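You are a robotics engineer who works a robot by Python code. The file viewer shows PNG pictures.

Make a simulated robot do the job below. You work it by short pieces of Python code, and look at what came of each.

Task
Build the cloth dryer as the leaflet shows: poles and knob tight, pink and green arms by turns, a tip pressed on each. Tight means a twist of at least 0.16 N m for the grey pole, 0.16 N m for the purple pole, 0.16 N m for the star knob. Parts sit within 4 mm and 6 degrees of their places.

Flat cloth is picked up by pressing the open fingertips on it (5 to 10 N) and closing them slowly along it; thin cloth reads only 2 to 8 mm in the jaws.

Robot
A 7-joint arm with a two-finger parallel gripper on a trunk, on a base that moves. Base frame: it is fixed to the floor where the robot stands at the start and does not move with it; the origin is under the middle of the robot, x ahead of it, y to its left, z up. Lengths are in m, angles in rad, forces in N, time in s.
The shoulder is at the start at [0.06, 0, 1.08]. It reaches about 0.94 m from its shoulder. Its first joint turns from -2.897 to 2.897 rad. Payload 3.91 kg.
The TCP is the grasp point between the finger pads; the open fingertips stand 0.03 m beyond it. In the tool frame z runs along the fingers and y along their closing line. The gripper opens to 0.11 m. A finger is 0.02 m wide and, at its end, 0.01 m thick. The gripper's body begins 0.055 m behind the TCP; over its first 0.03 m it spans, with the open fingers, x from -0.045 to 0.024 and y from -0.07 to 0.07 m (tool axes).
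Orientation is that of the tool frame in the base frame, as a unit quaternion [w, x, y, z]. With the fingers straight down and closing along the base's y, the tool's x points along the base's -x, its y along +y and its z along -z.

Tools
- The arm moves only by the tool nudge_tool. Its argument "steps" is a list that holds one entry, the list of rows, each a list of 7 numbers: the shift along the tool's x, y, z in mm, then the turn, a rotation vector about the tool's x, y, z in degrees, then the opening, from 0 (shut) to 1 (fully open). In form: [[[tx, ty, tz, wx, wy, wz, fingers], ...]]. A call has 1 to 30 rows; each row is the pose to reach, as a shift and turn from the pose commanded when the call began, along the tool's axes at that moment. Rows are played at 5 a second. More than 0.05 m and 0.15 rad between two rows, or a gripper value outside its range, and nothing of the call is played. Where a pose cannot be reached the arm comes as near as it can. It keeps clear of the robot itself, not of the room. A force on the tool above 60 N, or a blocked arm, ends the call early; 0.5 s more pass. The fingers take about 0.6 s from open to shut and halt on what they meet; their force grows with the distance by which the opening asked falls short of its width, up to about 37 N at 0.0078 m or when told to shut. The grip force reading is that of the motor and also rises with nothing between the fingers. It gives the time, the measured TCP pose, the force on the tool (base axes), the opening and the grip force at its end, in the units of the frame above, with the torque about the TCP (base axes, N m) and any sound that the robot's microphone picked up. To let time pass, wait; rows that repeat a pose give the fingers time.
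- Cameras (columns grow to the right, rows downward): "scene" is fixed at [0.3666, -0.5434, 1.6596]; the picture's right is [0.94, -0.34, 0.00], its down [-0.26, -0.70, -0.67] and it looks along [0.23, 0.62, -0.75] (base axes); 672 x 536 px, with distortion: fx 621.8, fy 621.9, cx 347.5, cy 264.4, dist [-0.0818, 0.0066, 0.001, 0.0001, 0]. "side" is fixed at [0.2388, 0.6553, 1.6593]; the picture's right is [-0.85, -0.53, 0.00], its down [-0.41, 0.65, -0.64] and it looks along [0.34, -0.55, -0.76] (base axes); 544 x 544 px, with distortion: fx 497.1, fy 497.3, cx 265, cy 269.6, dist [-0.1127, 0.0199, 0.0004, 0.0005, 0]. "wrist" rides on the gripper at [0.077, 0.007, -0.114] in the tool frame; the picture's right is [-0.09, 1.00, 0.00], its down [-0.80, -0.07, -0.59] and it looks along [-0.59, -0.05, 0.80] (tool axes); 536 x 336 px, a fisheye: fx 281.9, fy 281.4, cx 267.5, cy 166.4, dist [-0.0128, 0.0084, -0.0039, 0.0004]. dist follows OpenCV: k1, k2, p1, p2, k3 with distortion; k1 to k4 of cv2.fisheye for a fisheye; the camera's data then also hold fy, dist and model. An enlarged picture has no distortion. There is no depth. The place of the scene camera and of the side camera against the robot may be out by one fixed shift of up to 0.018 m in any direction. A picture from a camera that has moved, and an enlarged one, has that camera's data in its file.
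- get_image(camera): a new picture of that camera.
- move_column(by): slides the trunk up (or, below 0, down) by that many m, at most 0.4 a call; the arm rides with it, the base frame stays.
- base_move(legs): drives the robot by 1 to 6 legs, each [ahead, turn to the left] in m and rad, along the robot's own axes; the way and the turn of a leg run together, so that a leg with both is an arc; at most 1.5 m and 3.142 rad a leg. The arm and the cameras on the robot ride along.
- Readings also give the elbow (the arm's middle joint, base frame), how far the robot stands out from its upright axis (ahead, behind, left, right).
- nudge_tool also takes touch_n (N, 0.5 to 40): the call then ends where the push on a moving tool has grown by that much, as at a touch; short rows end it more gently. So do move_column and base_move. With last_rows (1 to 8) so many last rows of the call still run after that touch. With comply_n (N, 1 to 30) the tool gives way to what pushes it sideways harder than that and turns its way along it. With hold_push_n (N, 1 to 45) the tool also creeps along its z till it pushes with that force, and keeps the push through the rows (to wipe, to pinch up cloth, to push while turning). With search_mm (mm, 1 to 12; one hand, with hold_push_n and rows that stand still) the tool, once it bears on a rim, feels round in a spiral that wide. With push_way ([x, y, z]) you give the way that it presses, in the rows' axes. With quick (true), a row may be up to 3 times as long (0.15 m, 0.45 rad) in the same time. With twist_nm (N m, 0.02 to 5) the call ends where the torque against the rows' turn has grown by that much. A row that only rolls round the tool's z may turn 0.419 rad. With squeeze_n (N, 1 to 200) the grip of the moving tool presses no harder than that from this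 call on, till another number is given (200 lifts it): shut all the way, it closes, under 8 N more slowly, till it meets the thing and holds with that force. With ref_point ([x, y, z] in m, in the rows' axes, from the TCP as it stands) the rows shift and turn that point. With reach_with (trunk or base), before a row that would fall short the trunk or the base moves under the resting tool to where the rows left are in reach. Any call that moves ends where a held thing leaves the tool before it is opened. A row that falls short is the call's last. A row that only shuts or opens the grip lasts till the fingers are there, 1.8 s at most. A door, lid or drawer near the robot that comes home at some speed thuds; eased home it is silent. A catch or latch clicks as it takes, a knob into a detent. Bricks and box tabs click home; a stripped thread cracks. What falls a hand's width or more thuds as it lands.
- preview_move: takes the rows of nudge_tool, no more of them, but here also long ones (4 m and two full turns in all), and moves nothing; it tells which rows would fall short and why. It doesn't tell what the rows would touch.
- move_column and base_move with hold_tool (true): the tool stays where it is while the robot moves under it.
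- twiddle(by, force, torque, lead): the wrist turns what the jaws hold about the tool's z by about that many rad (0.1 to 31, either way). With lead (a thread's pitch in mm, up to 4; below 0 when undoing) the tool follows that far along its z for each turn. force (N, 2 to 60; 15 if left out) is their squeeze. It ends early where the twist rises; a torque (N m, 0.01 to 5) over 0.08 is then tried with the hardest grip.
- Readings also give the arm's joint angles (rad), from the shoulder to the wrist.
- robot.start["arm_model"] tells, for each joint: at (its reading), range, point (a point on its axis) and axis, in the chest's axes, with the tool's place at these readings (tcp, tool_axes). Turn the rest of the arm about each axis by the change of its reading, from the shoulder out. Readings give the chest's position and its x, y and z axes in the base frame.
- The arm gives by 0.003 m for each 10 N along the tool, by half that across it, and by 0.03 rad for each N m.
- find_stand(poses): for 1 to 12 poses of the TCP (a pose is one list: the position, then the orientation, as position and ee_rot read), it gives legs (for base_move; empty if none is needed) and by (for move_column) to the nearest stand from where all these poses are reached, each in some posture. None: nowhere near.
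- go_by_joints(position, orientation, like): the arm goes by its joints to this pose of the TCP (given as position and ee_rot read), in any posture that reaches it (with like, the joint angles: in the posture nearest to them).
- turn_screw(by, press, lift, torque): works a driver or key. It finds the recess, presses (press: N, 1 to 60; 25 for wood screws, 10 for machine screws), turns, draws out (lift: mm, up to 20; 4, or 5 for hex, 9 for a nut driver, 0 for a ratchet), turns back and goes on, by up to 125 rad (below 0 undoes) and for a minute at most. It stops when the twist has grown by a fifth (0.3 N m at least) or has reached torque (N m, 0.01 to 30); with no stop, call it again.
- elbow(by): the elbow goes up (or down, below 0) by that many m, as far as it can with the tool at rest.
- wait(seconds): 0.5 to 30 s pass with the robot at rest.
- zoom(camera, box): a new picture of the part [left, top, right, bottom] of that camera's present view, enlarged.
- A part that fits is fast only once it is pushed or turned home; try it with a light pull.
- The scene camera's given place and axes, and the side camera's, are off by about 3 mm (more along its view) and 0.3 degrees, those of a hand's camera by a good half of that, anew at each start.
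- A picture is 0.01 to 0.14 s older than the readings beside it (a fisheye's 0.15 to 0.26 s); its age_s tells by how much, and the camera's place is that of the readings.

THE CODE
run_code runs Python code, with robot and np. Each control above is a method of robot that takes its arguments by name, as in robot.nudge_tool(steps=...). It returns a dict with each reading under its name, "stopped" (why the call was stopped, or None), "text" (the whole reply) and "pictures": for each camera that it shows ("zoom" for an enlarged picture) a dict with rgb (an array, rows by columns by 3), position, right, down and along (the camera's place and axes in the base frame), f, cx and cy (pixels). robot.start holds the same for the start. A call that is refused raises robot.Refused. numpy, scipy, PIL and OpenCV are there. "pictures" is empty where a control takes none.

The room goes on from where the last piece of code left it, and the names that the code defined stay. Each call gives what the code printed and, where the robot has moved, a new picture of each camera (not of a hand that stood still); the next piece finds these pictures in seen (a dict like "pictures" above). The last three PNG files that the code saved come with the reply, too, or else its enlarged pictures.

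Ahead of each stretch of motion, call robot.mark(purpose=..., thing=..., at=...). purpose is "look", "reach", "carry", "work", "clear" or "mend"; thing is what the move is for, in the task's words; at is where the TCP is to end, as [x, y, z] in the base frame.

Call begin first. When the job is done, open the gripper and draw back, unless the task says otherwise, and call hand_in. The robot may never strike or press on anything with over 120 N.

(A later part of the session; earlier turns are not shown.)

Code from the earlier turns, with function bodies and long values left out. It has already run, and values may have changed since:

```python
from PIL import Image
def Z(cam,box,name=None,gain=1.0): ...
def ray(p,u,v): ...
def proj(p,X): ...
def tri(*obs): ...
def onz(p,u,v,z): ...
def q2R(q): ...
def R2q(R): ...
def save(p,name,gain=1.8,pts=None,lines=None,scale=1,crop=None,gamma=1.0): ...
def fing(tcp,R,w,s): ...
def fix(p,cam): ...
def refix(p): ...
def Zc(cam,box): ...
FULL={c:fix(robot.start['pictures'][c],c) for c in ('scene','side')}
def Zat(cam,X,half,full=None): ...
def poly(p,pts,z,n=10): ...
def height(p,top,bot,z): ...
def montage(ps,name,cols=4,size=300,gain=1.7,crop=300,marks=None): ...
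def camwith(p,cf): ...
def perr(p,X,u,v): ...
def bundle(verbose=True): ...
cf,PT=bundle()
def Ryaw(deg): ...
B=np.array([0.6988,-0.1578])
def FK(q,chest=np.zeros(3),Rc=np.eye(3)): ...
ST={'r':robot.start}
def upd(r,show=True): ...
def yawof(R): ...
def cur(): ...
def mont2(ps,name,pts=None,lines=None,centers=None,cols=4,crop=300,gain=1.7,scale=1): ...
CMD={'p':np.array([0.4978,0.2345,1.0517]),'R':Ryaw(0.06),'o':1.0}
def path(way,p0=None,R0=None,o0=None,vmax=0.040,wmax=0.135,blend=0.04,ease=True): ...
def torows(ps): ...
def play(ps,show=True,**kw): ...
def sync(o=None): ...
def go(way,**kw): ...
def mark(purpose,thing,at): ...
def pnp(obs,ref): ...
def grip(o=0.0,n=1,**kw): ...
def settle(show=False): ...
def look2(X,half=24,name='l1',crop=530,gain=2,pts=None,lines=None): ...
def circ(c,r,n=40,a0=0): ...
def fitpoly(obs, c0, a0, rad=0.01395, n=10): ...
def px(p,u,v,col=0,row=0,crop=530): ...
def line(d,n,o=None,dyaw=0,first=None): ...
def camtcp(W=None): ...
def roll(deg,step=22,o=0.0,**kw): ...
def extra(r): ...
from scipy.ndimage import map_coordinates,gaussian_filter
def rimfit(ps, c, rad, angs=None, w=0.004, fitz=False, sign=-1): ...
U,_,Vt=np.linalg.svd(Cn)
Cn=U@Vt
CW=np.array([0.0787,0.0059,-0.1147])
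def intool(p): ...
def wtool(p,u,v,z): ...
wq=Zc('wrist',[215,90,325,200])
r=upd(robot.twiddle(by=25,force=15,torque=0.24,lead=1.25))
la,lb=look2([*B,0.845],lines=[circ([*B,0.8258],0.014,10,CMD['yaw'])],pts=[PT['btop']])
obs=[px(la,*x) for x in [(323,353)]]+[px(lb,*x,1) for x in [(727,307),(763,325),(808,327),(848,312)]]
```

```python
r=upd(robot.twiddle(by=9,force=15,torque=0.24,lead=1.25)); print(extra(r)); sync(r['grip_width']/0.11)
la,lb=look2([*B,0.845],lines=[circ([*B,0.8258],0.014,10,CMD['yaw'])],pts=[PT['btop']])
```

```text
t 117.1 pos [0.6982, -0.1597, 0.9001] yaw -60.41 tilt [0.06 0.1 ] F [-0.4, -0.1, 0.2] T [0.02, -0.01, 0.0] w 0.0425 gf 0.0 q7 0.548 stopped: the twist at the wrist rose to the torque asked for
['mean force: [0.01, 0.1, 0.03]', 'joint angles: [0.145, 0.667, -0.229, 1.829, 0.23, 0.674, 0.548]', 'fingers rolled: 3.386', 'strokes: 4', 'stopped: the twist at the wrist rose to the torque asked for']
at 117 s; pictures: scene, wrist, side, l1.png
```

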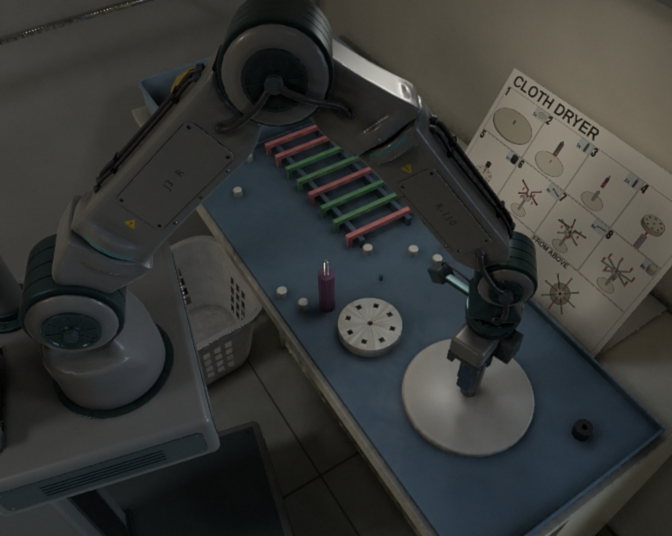

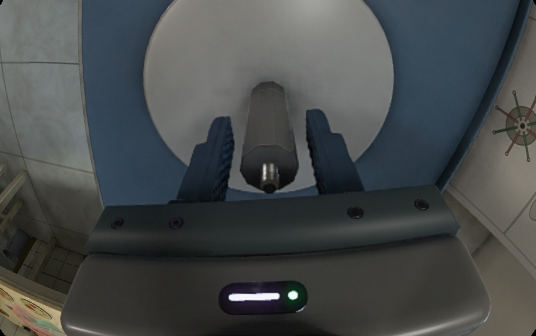

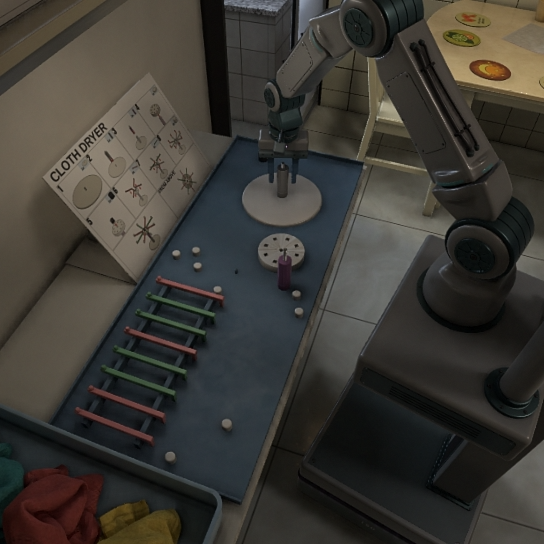

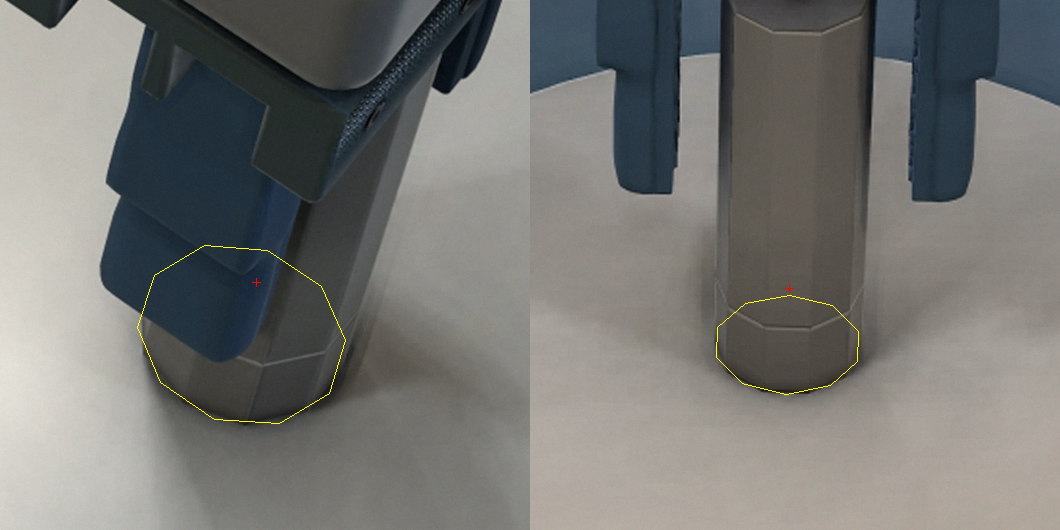

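```python
CMD['yaw']=yawof(CMD['R']); CMD['p']=np.array([0.6985,-0.1587,0.9003])
P=np.array([0.5546,0.0767])
mark('reach','purple pole',[*P,0.884])
r=go([([0.6985,-0.1587,0.995],-60,0.42),([*P,0.995],30,0.45),([*P,0.962],30,0.45)],blend=0.025)
r=settle(True)
def wlook(X,half=30,name='l1',gain=2.2,marks=None,crop=536,scale=1,lines=None):
    # zoom of the wrist camera round a world point
    W=robot.get_image(camera='wrist')['pictures']['wrist']
    p=Zat('wrist',X,half,W); p['off']=np.zeros(2)
    if name: save(intool(p),name,gain,pts=marks,scale=scale,lines=lines)
    return p
zt=0.962-0.8925
wq=wlook([*P,0.905],30,marks=[[0,0,0.962-0.9247]],lines=[circ([0,0,zt],0.01395,10)])
gz1,gz2=look2([*B,0.915],half=20,name='l2',crop=400,pts=[[*B,0.9238]])
```

```text
t 121.1 pos [0.5541, 0.0782, 0.9603] yaw 29.91 tilt [0.22 0.06] F [0.4, 0.2, -0.7] T [0.02, -0.04, -0.04] w 0.0485 gf 0.1 q7 -0.243 stopped: None
  meas-cmd mm [-0.5  1.5 -1.7] rot deg [ 0.06 -0.22 -0.09]
t 121.6 pos [0.5541, 0.078, 0.9606] yaw 29.80 tilt [0.22 0.06] F [0.0, 0.4, -0.4] T [-0.01, 0.02, -0.04] w 0.0485 gf 0.0 q7 -0.243 stopped: None
at 122 s; pictures: scene, wrist, side, l1.png, l2.png
```

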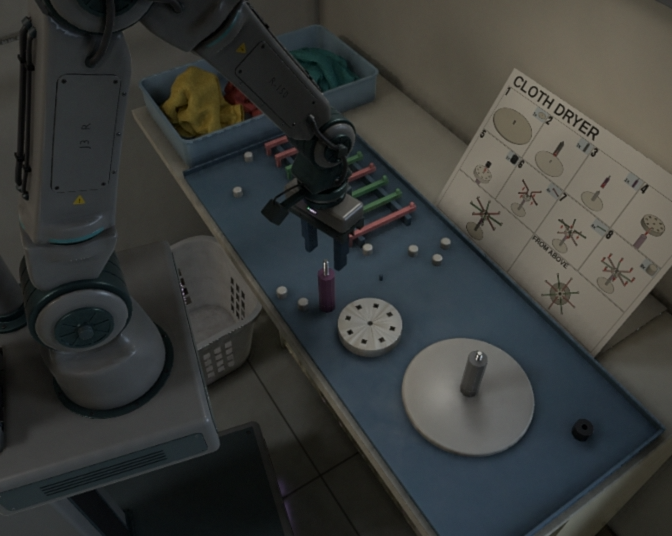

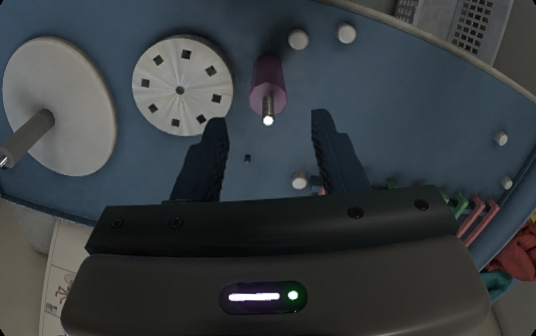

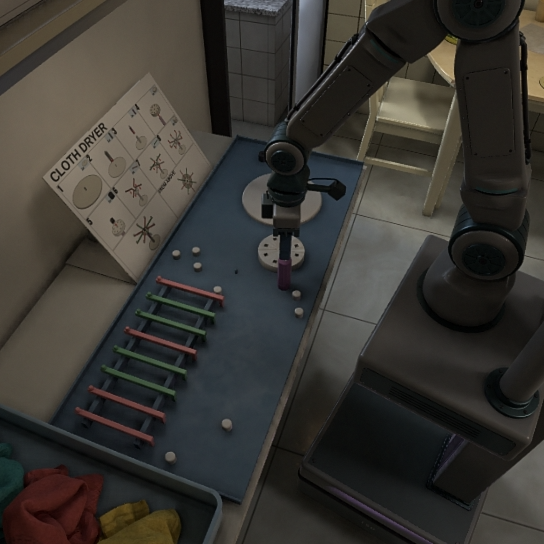

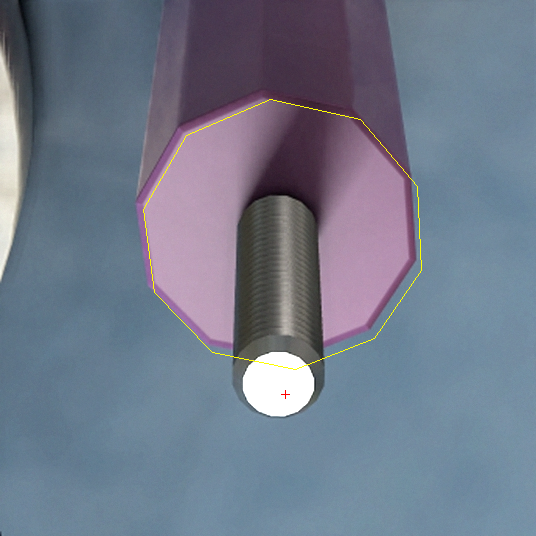

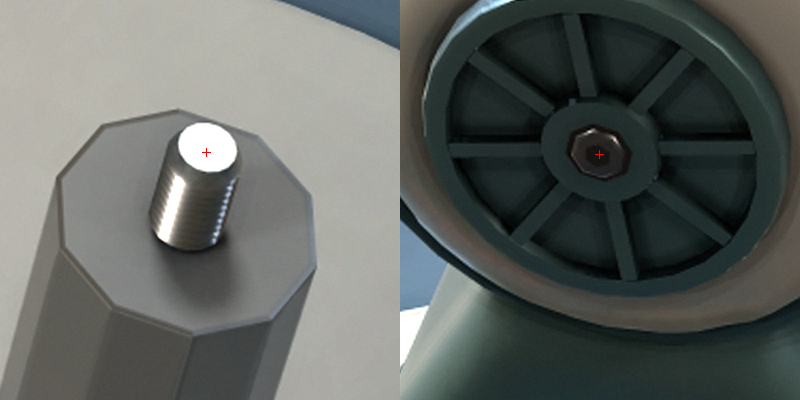

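```python
e=wtool(wq,278.5,384,0.9617-0.9247); print(e*1000)
Pg=CMD['p']+CMD['R']@[e[0],e[1],0]
r=go([([*Pg[:2],0.884],30,0.40)],vmax=0.025)
r=grip(0.0)
assert 0.02<r['grip_width']<0.03
mark('carry','purple pole',[*B,1.004])
r=go([([*Pg[:2],0.96],None,0),([0.62,-0.03,1.035],None,0),([*B,1.035],102,0),([*B,1.004],102,0)],blend=0.04)
r=settle(True); print(r['joint angles'])
la,lb=look2([*B,0.93],lines=[circ([*B,0.9285],0.01395,10,102),circ([*B,0.9285+.016],0.01395,10,102)])
```

```text
[ 1.1594 -0.482  37.    ]
t 123.2 pos [0.5537, 0.0765, 0.8839] yaw 29.91 tilt [-0.03  0.11] F [0.0, -0.5, -0.3] T [-0.01, -0.01, 0.03] w 0.0443 gf 0.1 q7 -0.19 stopped: None
  meas-cmd mm [-0.1  0.8 -0.1] rot deg [ 0.11  0.03 -0.09]
t 123.9 pos [0.5537, 0.0764, 0.8841] yaw 29.80 tilt [-0.03  0.11] F [0.3, 0.8, -0.1] T [0.01, 0.01, 0.0] w 0.0269 gf 36.9 q7 -0.19 stopped: None
  meas-cmd mm [-0.1  0.7  0.1] rot deg [ 0.11  0.03 -0.2 ]
t 127.2 pos [0.7008, -0.1577, 1.0027] yaw 101.86 tilt [-0.18  0.14] F [-0.4, 0.0, -0.2] T [-0.03, 0.03, 0.02] w 0.0269 gf 36.9 q7 -1.967 stopped: None
  meas-cmd mm [ 2.   0.1 -1.3] rot deg [ 0.14  0.18 -0.14]
t 127.7 pos [0.6999, -0.1584, 1.0024] yaw 101.86 tilt [-0.18  0.14] F [0.1, 0.1, -0.3] T [0.03, -0.01, -0.01] w 0.0269 gf 36.7 q7 -1.967 stopped: None
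[0.517, 0.497, 0.262, 1.766, -0.157, 0.902, -1.967]
at 128 s; pictures: scene, wrist, side, l1.png
```

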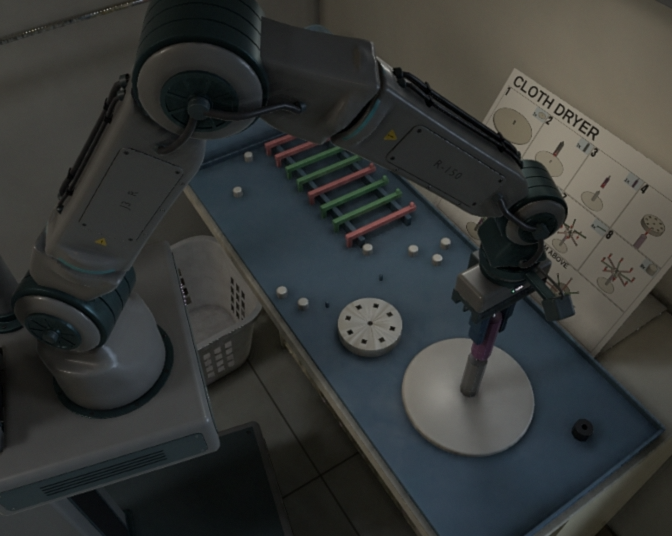

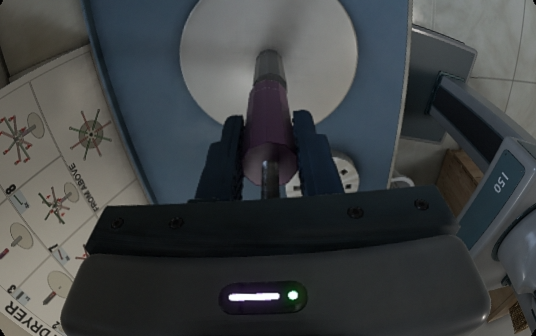

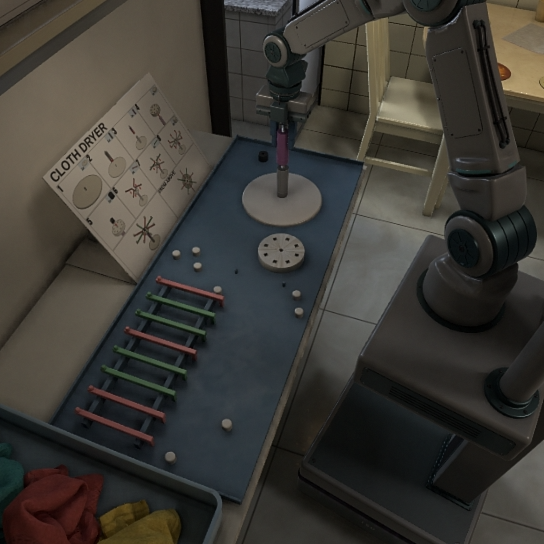

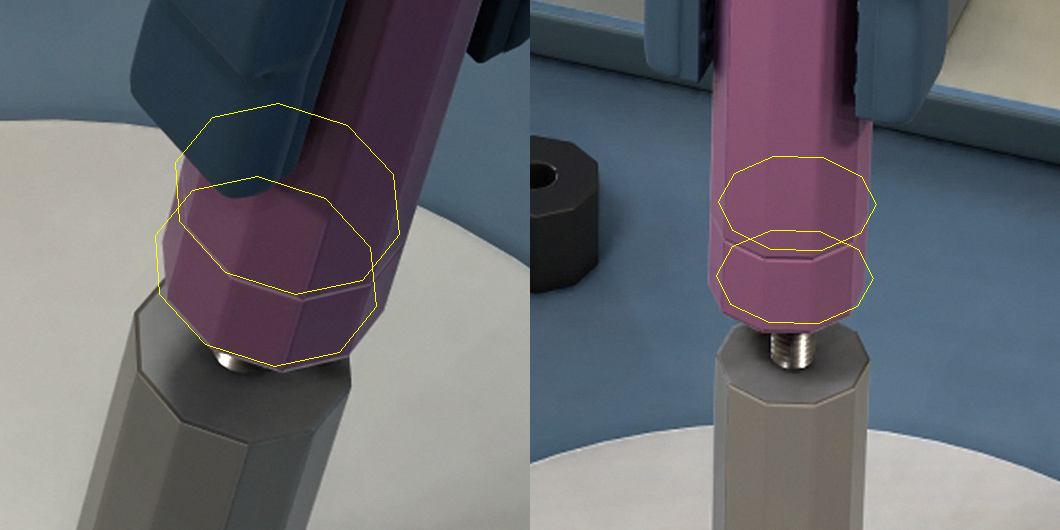

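```python
obs=[px(la,*x) for x in [(232,278),(302,300),(370,285)]]+[px(lb,*x,1) for x in [(724,242),(764,259),(813,260),(852,245)]]
fp=fitpoly(obs,[*B,0.9285+0.015],102); print(fp)
obs=[px(la,*x) for x in [(137,370),(182,422),(248,444),(316,429),(351,386),(134,312)]]+[px(lb,*x,1) for x in [(728,388),(766,405),(815,406),(854,390),(869,358),(716,357)]]
fg=fitpoly(obs,[*B,0.910],102); print(fg)
d=fg[0][:2]-fp[0][:2]; print(d*1000)
mark('work','purple pole',CMD['p']+[d[0],d[1],-.012])
z0=ST['r']['position'][2]
r=play(line([0,0,-.016],10,first=[*d,0]),touch_n=4)
print((z0-r['position'][2])*1000)
la,lb=look2([*B,0.93],lines=[circ([*fg[0][:2],0.9195+.016],0.01395,10,102)])
```

```text
(array([  0.7004,  -0.1574,   0.9419, 102.1952]), np.float64(0.22044523522544748), [3, 4, 5, 9, 0, 1, 2])
(array([  0.6989,  -0.1576,   0.9104, 101.6897]), np.float64(0.4777888400119417), [2, 3, 4, 5, 6, 1, 9, 0, 1, 2, 3, 8])
[-1.5084 -0.1647]
t 128.8 pos [0.6996, -0.16, 1.0014] yaw 101.86 tilt [-0.18  0.14] F [1.0, 0.2, -0.2] T [0.0, 0.02, 0.02] w 0.0269 gf 37.0 q7 -1.967 stopped: stopped in row 3: the force on the tool changed by as much as was asked; the commanded pose now lies on the row's line, as far along as the tool got
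time_s: 128.8
position: [0.6996, -0.16, 1.0014]
ee_rot: [0.0, 0.776, -0.63, -0.002]
force: [1.0, 0.2, -0.2]
torque: [0.0, 0.02, 0.02]
grip_width: 0.0269
grip_force: 37.0
joint angles: [0.518, 0.501, 0.262, 1.766, -0.157, 0.899, -1.967]
elbow: [0.4088, -0.0995, 1.3968]
joints allow a turn about the tool's z of: [5.934, -1.745]
trunk travel left (down, up): [-0.525, 0.085]
robot x, y, heading: [0.1574, 0.0011, 0.002]
stands out: [0.601, 0.25, 0.258, 0.26]
chest position: [0.1585, -0.0014, 1.0817]
chest axes: [[1.0, -0.002, 0.0], [0.002, 1.0, 0.0], [0.0, 0.0, 1.0]]
stopped in row 3: the force on the tool changed by as much as was asked; the commanded pose now lies on the row's line, as far along as the tool got
0.9999999999998899
at 129 s; pictures: scene, wrist, side, l1.png
```

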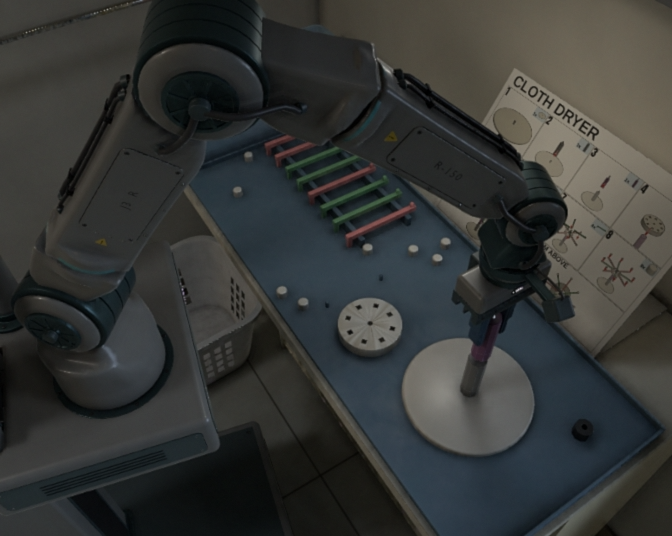

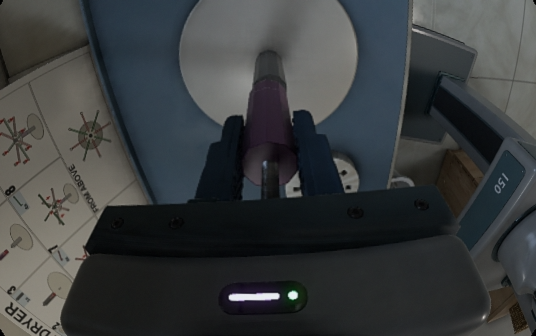

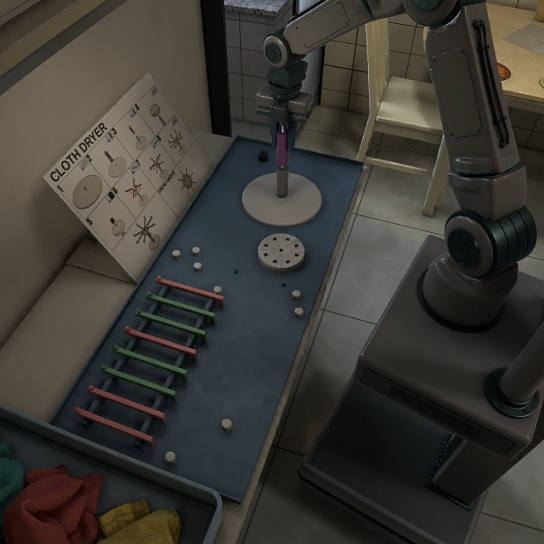

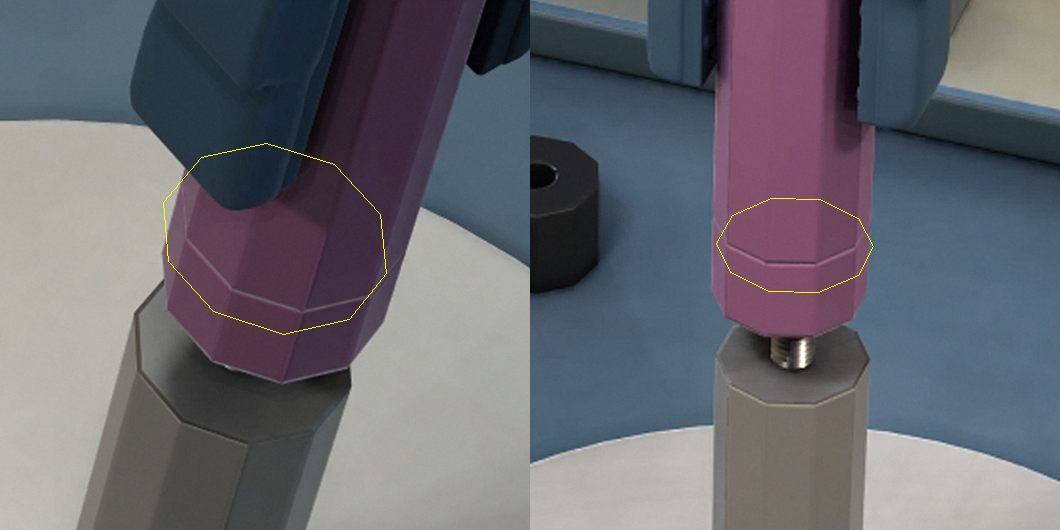

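```python
obs=[px(la,*x) for x in [(232,289),(302,311),(370,296)]]+[px(lb,*x,1) for x in [(727,246),(767,263),(816,264),(855,249)]]
fp=fitpoly(obs,[*B,0.9403],102); print(fp)
d=fg[0][:2]-fp[0][:2]; print(d*1000)
ps=line([*d,0],4); ps+=[ps[-1]]*5
r=play(ps,hold_push_n=5); print(extra(r)); sync()
la,lb=look2([*B,0.93],lines=[circ([*fg[0][:2],0.9155+.016],0.01395,10,102)])
```

```text
(array([  0.7002,  -0.1581,   0.9407, 102.2841]), np.float64(0.23316481572669998), [3, 4, 5, 9, 0, 1, 2])
[-1.3173  0.5715]
t 130.7 pos [0.6977, -0.1586, 0.9911] yaw 101.93 tilt [-0.18  0.14] F [1.3, -0.6, 4.5] T [-0.02, 0.07, -0.01] w 0.0269 gf 37.1 q7 -1.962 stopped: None
  meas-cmd mm [ -0.6   0.8 -10.3] rot deg [ 0.   -0.    0.07]
['mean force: [1.39, 0.07, 1.93]', 'joint angles: [0.515, 0.51, 0.258, 1.78, -0.162, 0.874, -1.962]', "joints allow a turn about the tool's z of: [5.934, -1.745]"]
at 131 s; pictures: scene, wrist, side, l1.png
```

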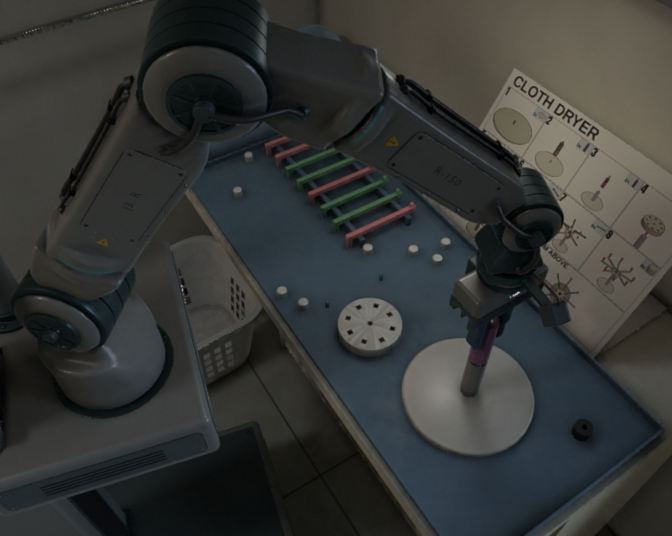

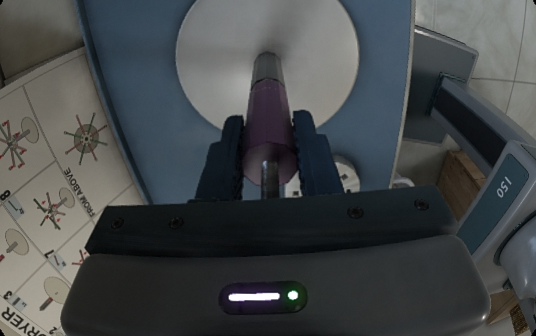

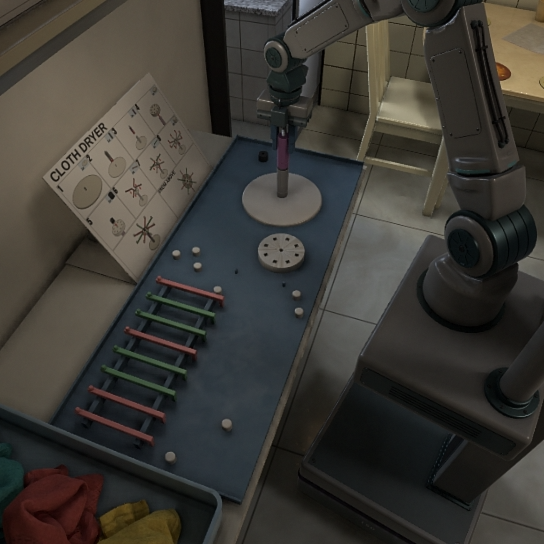

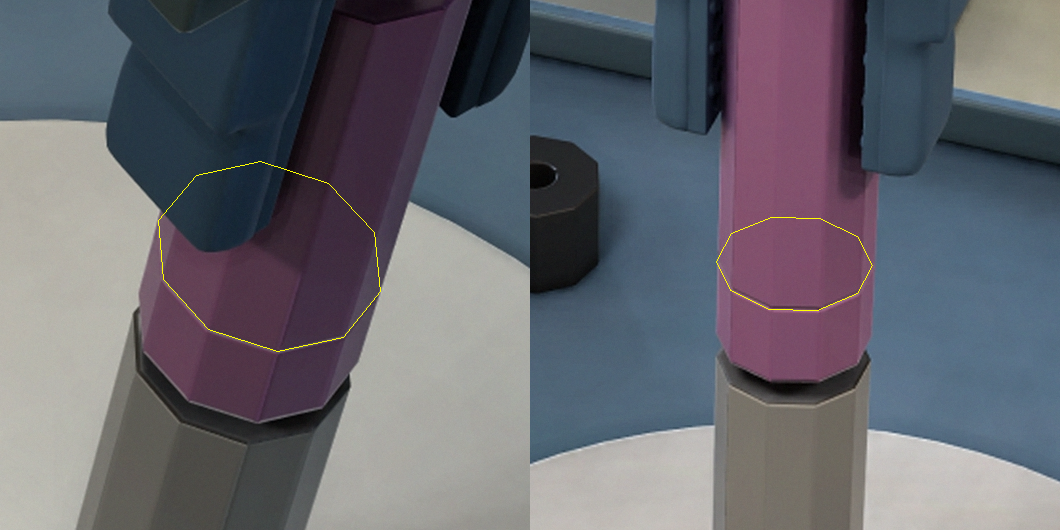

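```python
r=roll(288,hold_push_n=5,twist_nm=0.3); print(extra(r))
if not r['stopped'] and np.linalg.norm(r['force'][:2])<9:
    for k in range(2):
        r=upd(robot.twiddle(by=26 if k==0 else 9,force=15,torque=0.24,lead=1.25)); print(extra(r)); sync(r['grip_width']/0.11)
        if r['stopped']: break
la,lb=look2([*B,0.92],lines=[circ([*fg[0][:2],0.9104+.016],0.01395,10,102)])
```

```text
t 134.0 pos [0.697, -0.158, 0.9929] yaw 173.93 tilt [-0.01 -0.11] F [2.6, -1.3, 3.1] T [-0.04, 0.11, 0.06] w 0.0269 gf 36.9 q7 2.433 stopped: None
['joint angles: [-0.325, 0.67, -0.888, 1.785, 0.613, 0.986, 2.433]', "joints allow a turn about the tool's z of: [0.873, -6.283]"]
t 198.6 pos [0.6972, -0.1586, 0.9889] yaw 143.42 tilt [ 0.87 -0.29] F [-1.2, -1.3, 0.0] T [0.01, 0.0, -0.02] w 0.0427 gf 0.0 q7 2.934 stopped: None
['mean force: [0.5, -0.11, -0.74]', 'joint angles: [-0.342, 0.682, -0.915, 1.798, 0.651, 0.976, 2.934]', 'fingers rolled: 19.373', 'strokes: 7']
t 219.3 pos [0.697, -0.1584, 0.9887] yaw -29.54 tilt [ 0.27 -0.31] F [0.2, 0.8, -0.2] T [0.01, -0.01, -0.02] w 0.0427 gf 0.1 q7 0.12 stopped: the twist at the wrist rose to the torque asked for
['mean force: [0.02, -0.2, -0.05]', 'joint angles: [0.199, 0.503, -0.15, 1.792, 0.094, 0.846, 0.12]', 'fingers rolled: 0.82', 'strokes: 2', 'stopped: the twist at the wrist rose to the torque asked for']
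at 219 s; pictures: scene, wrist, side, l1.png
```

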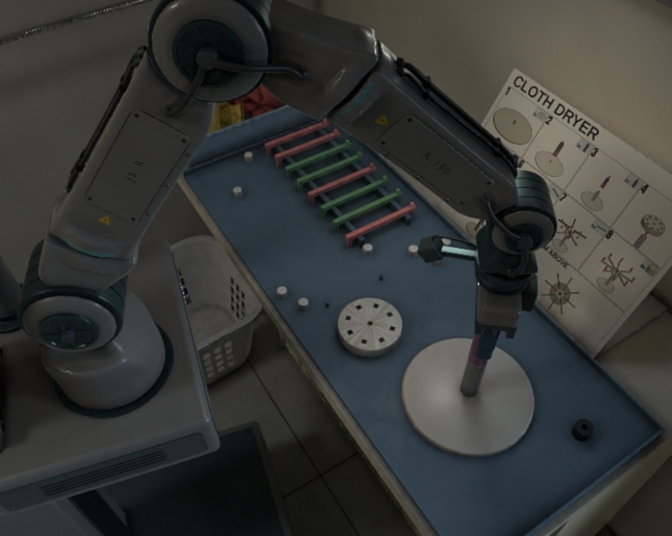

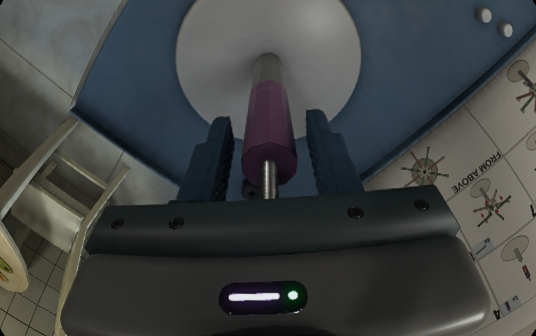

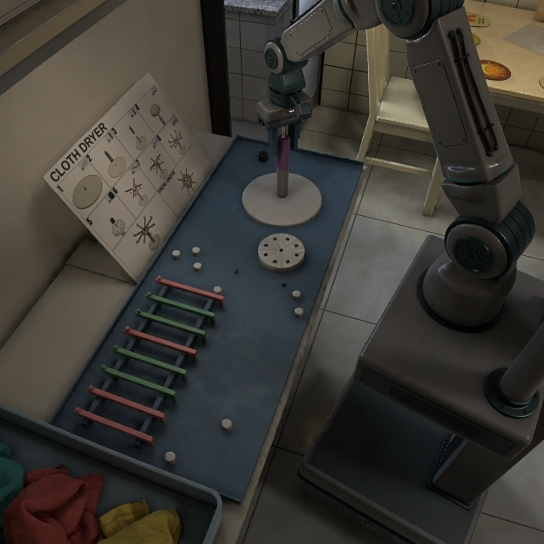

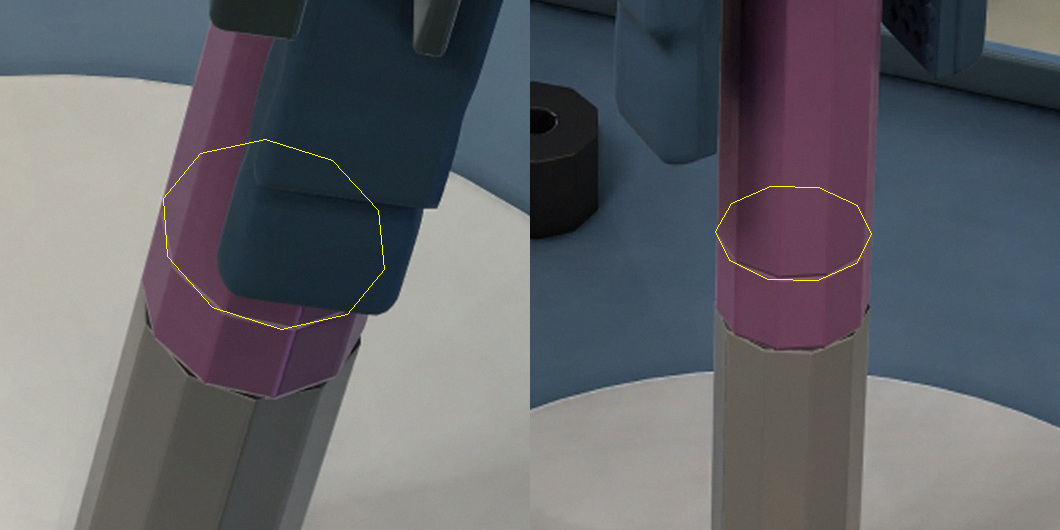

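```python
CMD['yaw']=yawof(CMD['R'])
H=PT['hub'][:2].copy()
mark('reach','hub',[*H,0.843])
p0=CMD['p'].copy()
r=go([([*p0[:2],1.085],None,0.5),([*H,1.085],0,1.0),([*H,0.872],0,1.0)],blend=0.03)
r=settle(True)
zt=0.872-0.8276
wq=wlook([*H,0.8276],105,gain=1.6,marks=[[0,0,zt]],lines=[circ([0,0,zt],0.052,60)])
gz1,gz2=look2([*B,1.015],half=20,name='l2',crop=400,pts=[[*fg[0][:2],1.0265]])
```

```text
t 222.6 pos [0.6055, 0.0056, 0.8712] yaw -0.34 tilt [-0.23  0.  ] F [-0.6, 0.1, -0.7] T [0.02, 0.01, 0.01] w 0.1099 gf 0.1 q7 0.044 stopped: None
  meas-cmd mm [ 1.9 -0.4 -0.8] rot deg [ 0.    0.23 -0.34]
t 223.1 pos [0.6056, 0.006, 0.8715] yaw -0.34 tilt [-0.11  0.  ] F [-0.5, 0.3, -0.4] T [-0.01, 0.0, -0.03] w 0.1099 gf 0.0 q7 0.044 stopped: None
at 223 s; pictures: scene, wrist, side, l1.png, l2.png
```

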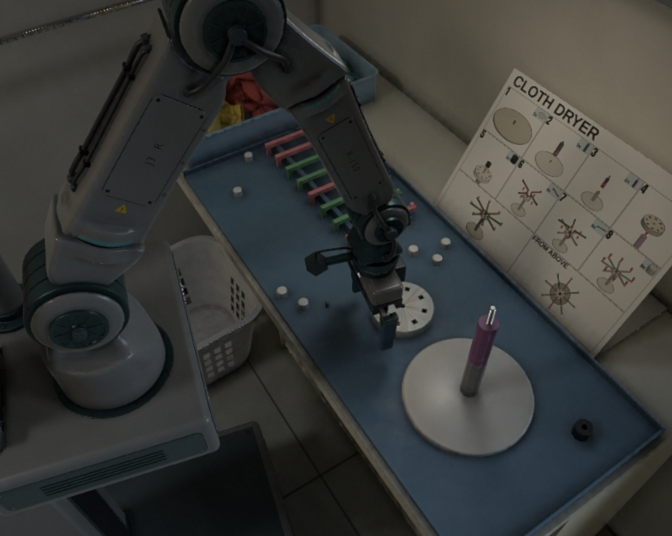

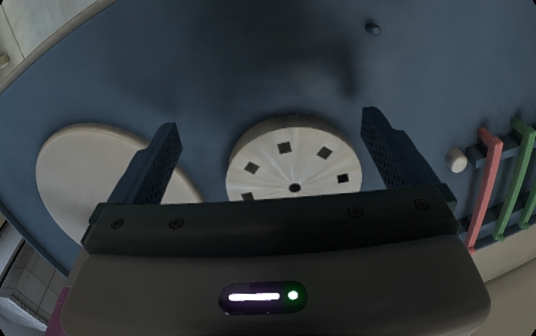

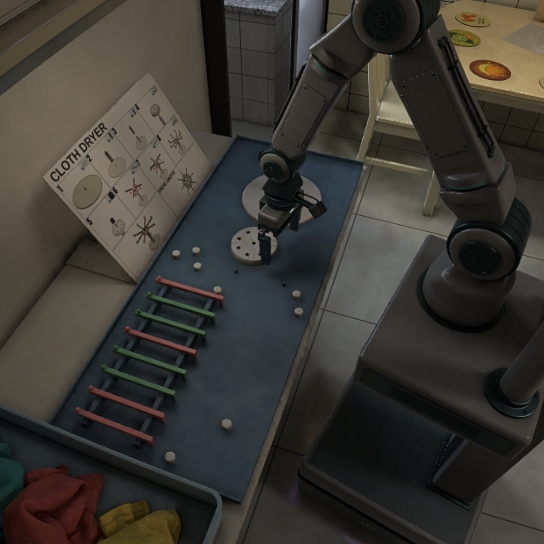

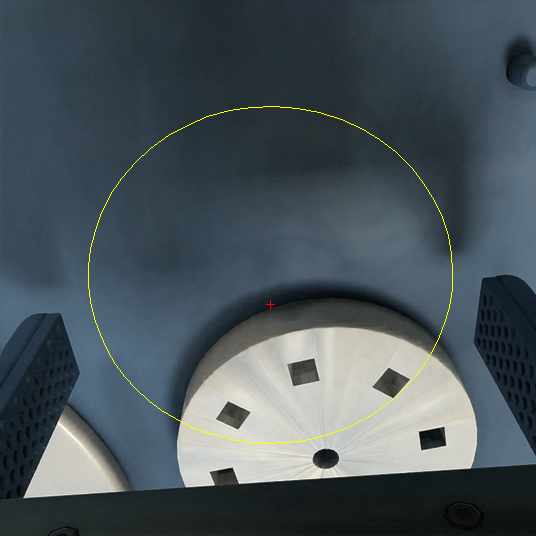

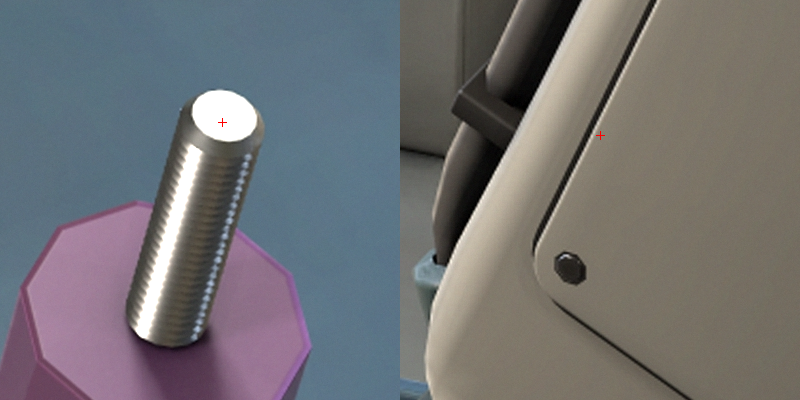

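```python
print(ST['r']['text'])
Hn=wtool(wq,325.5,458.5,0.8715-0.8276); Hw=np.array(ST['r']['position'])+CMD['R']@Hn; print(Hn,Hw)
h3=Zat('scene',Hw,42); h4=Zat('side',Hw,36)
mont2([h3,h4],'l1',cols=2,crop=536,gain=1.5)
S1=robot.get_image(camera='scene')['pictures']['scene']; S2=robot.get_image(camera='side')['pictures']['side']
def diffim(a,b):
    a=gaussian_filter(a.astype(float),(1,1,0));b=gaussian_filter(b.astype(float),(1,1,0)); b*=np.median(a)/np.median(b)
    return np.clip(np.abs(a-b)*5,0,255).astype(np.uint8)
Image.fromarray(np.hstack([diffim(FULL['scene']['rgb'],S1['rgb']),diffim(FULL['side']['rgb'],S2['rgb'])[:536]])).save('l2.png')
```

```text
time_s: 223.1
position: [0.6056, 0.006, 0.8715]
ee_rot: [-0.001, 0.003, 1.0, 0.0]
force: [-0.5, 0.3, -0.4]
mean force: [-0.22, 0.09, -0.01]
torque: [-0.01, 0.0, -0.03]
grip_width: 0.1099
grip_force: 0.0
joint angles: [-0.002, 0.529, 0.017, 2.239, -0.026, 0.375, 0.044]
elbow: [0.4431, -0.0001, 1.3903]
trunk travel left (down, up): [-0.525, 0.085]
robot x, y, heading: [0.1574, 0.0011, 0.002]
stands out: [0.494, 0.25, 0.258, 0.258]
chest position: [0.1585, -0.0014, 1.0817]
chest axes: [[1.0, -0.002, -0.0001], [0.002, 1.0, -0.0001], [0.0001, 0.0001, 1.0]]
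[-0.0599  0.0141  0.0439] [0.6655 0.0201 0.8276]
at 223 s; pictures: l1.png, l2.png
```

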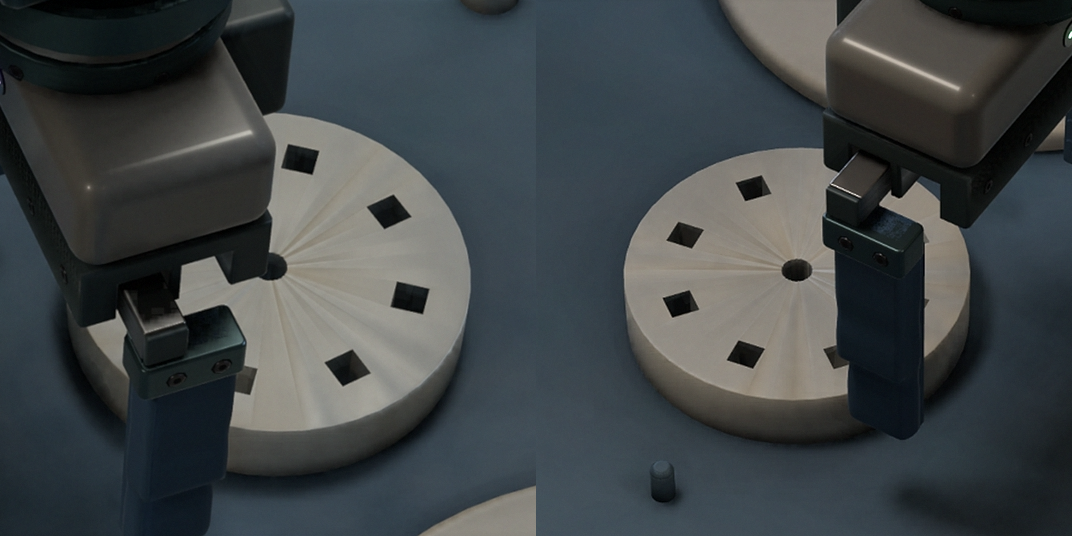

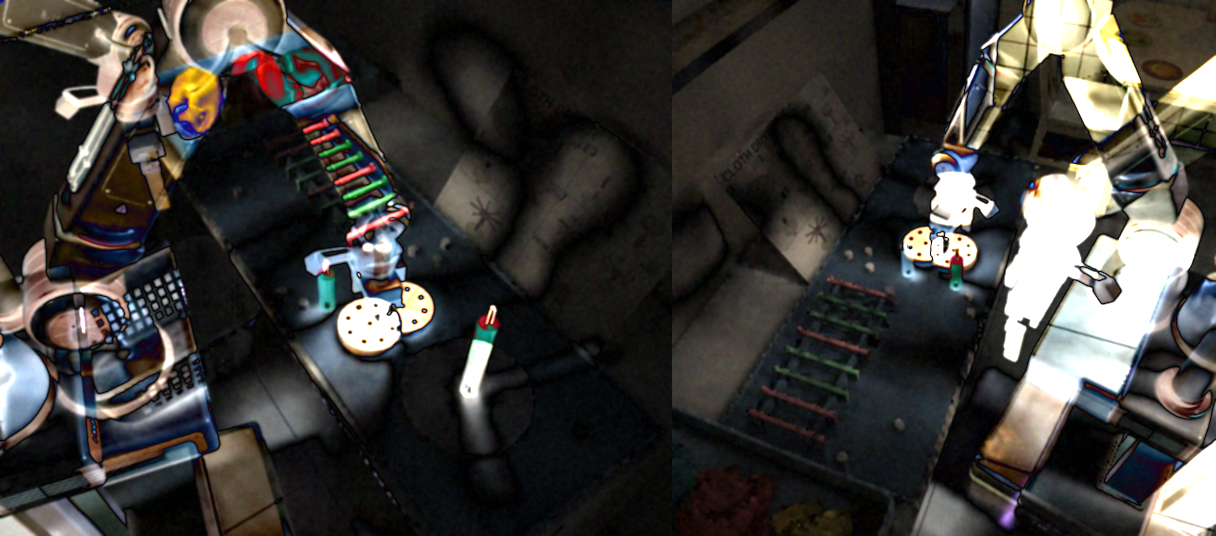

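```python
Hc,e=tri(px(h3,271,266),px(h4,796.5,270,1,0,536)); print(Hc,e)
H=Hc[:2].copy()
mark('mend','hub',[*H,0.872])
r=go([([H[0]-0.001,H[1],0.872],0,1.0)],vmax=0.03)
r=settle(True)
zt=0.872-0.8276
wq=wlook([*H,0.8276],105,gain=1.6,marks=[[0,0,zt]],lines=[circ([0,0,zt],0.052,60)])
```

```text
[0.6672 0.0204 0.8275] [0.1476 0.1476]
t 224.6 pos [0.6672, 0.0208, 0.8729] yaw -0.34 tilt [-0.23  0.  ] F [0.3, 0.6, -0.4] T [-0.02, 0.0, -0.01] w 0.1099 gf 0.0 q7 0.072 stopped: None
  meas-cmd mm [1.  0.4 0.9] rot deg [ 0.    0.23 -0.34]
t 225.1 pos [0.6675, 0.0208, 0.8726] yaw -0.34 tilt [-0.11  0.  ] F [0.1, -0.6, 0.3] T [-0.01, -0.01, 0.0] w 0.1099 gf 0.0 q7 0.072 stopped: None
at 225 s; pictures: scene, wrist, side, l1.png
```

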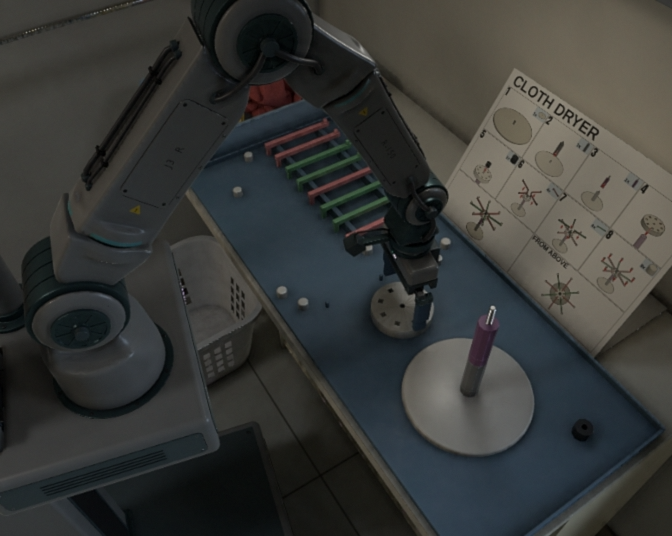

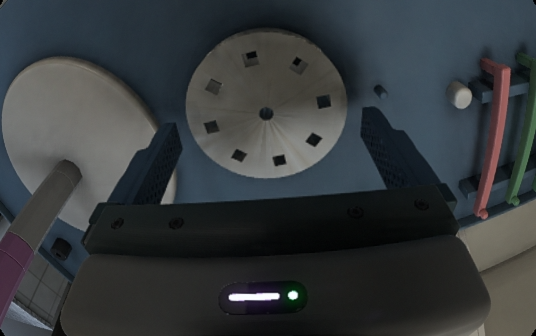

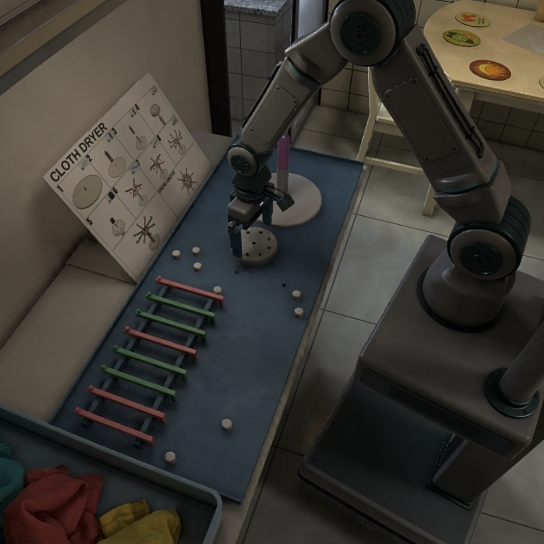

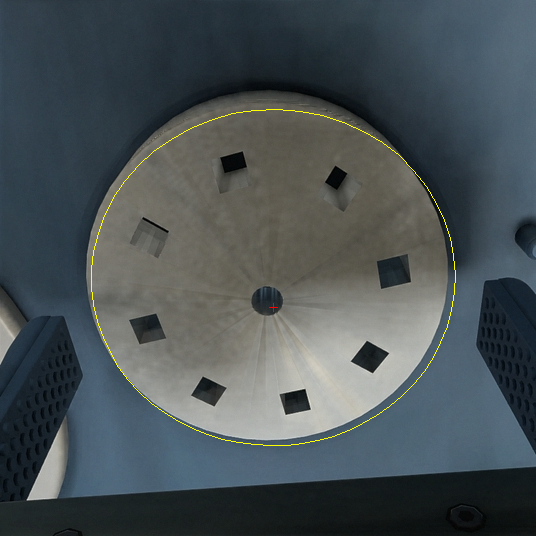

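```python
e=wtool(wq,267,301,0.8728-0.8276); print(e*1000)
Pg=CMD['p']+CMD['R']@[e[0],e[1],0]
mark('reach','hub',[*Pg[:2],0.8425])
r=play(line([0,0,0.8425-CMD['p'][2]],6,first=[*(Pg-CMD['p'])[:2],0]),touch_n=6)
assert not r['stopped']
r=grip(0.0)
assert 0.095<r['grip_width']<0.108
A=fg[0][:2].copy()
mark('carry','hub',[*A,1.065])
r=go([([*Pg[:2],1.09],None,0),([*A,1.09],None,0),([*A,1.065],0,0)],blend=0.04,vmax=0.035)
r=settle(True)
zt=0.8425-0.8276
wq=wlook([*A,1.05],100,gain=1.6,marks=[[0,0,zt]],lines=[circ([0,0,zt],0.052,60)])
la,lb=look2([*A,1.04],half=52,name='l2',gain=1.6,pts=[[*A,1.0505]],lines=[circ([*A,1.0505],0.052,60)])
```

```text
[ 1.7716 -1.6626 45.2   ]
t 226.7 pos [0.6645, 0.0195, 0.843] yaw -0.34 tilt [-0.23 -0.11] F [0.9, 0.3, 0.8] T [0.02, -0.02, -0.03] w 0.1099 gf 0.0 q7 0.07 stopped: None
  meas-cmd mm [0.1 0.8 0.5] rot deg [-0.11  0.23 -0.34]
t 227.7 pos [0.6644, 0.0203, 0.8438] yaw -0.34 tilt [-0.23 -0.11] F [0.5, 0.4, 0.4] T [-0.01, 0.06, -0.03] w 0.1033 gf 36.9 q7 0.072 stopped: None
  meas-cmd mm [-0.   1.6  1.3] rot deg [-0.11  0.23 -0.34]
t 231.2 pos [0.6979, -0.1576, 1.0657] yaw -0.34 tilt [-0.23 -0.11] F [0.3, -0.3, -1.8] T [0.0, 0.01, -0.04] w 0.1033 gf 36.8 q7 -0.339 stopped: None
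  meas-cmd mm [-1.  -0.   0.7] rot deg [-0.11  0.23 -0.34]
t 231.7 pos [0.6981, -0.1577, 1.066] yaw -0.34 tilt [-0.23 -0.11] F [-0.3, -0.4, -0.1] T [-0.04, -0.03, -0.02] w 0.1033 gf 37.3 q7 -0.339 stopped: None
at 232 s; pictures: scene, wrist, side, l1.png, l2.png
```

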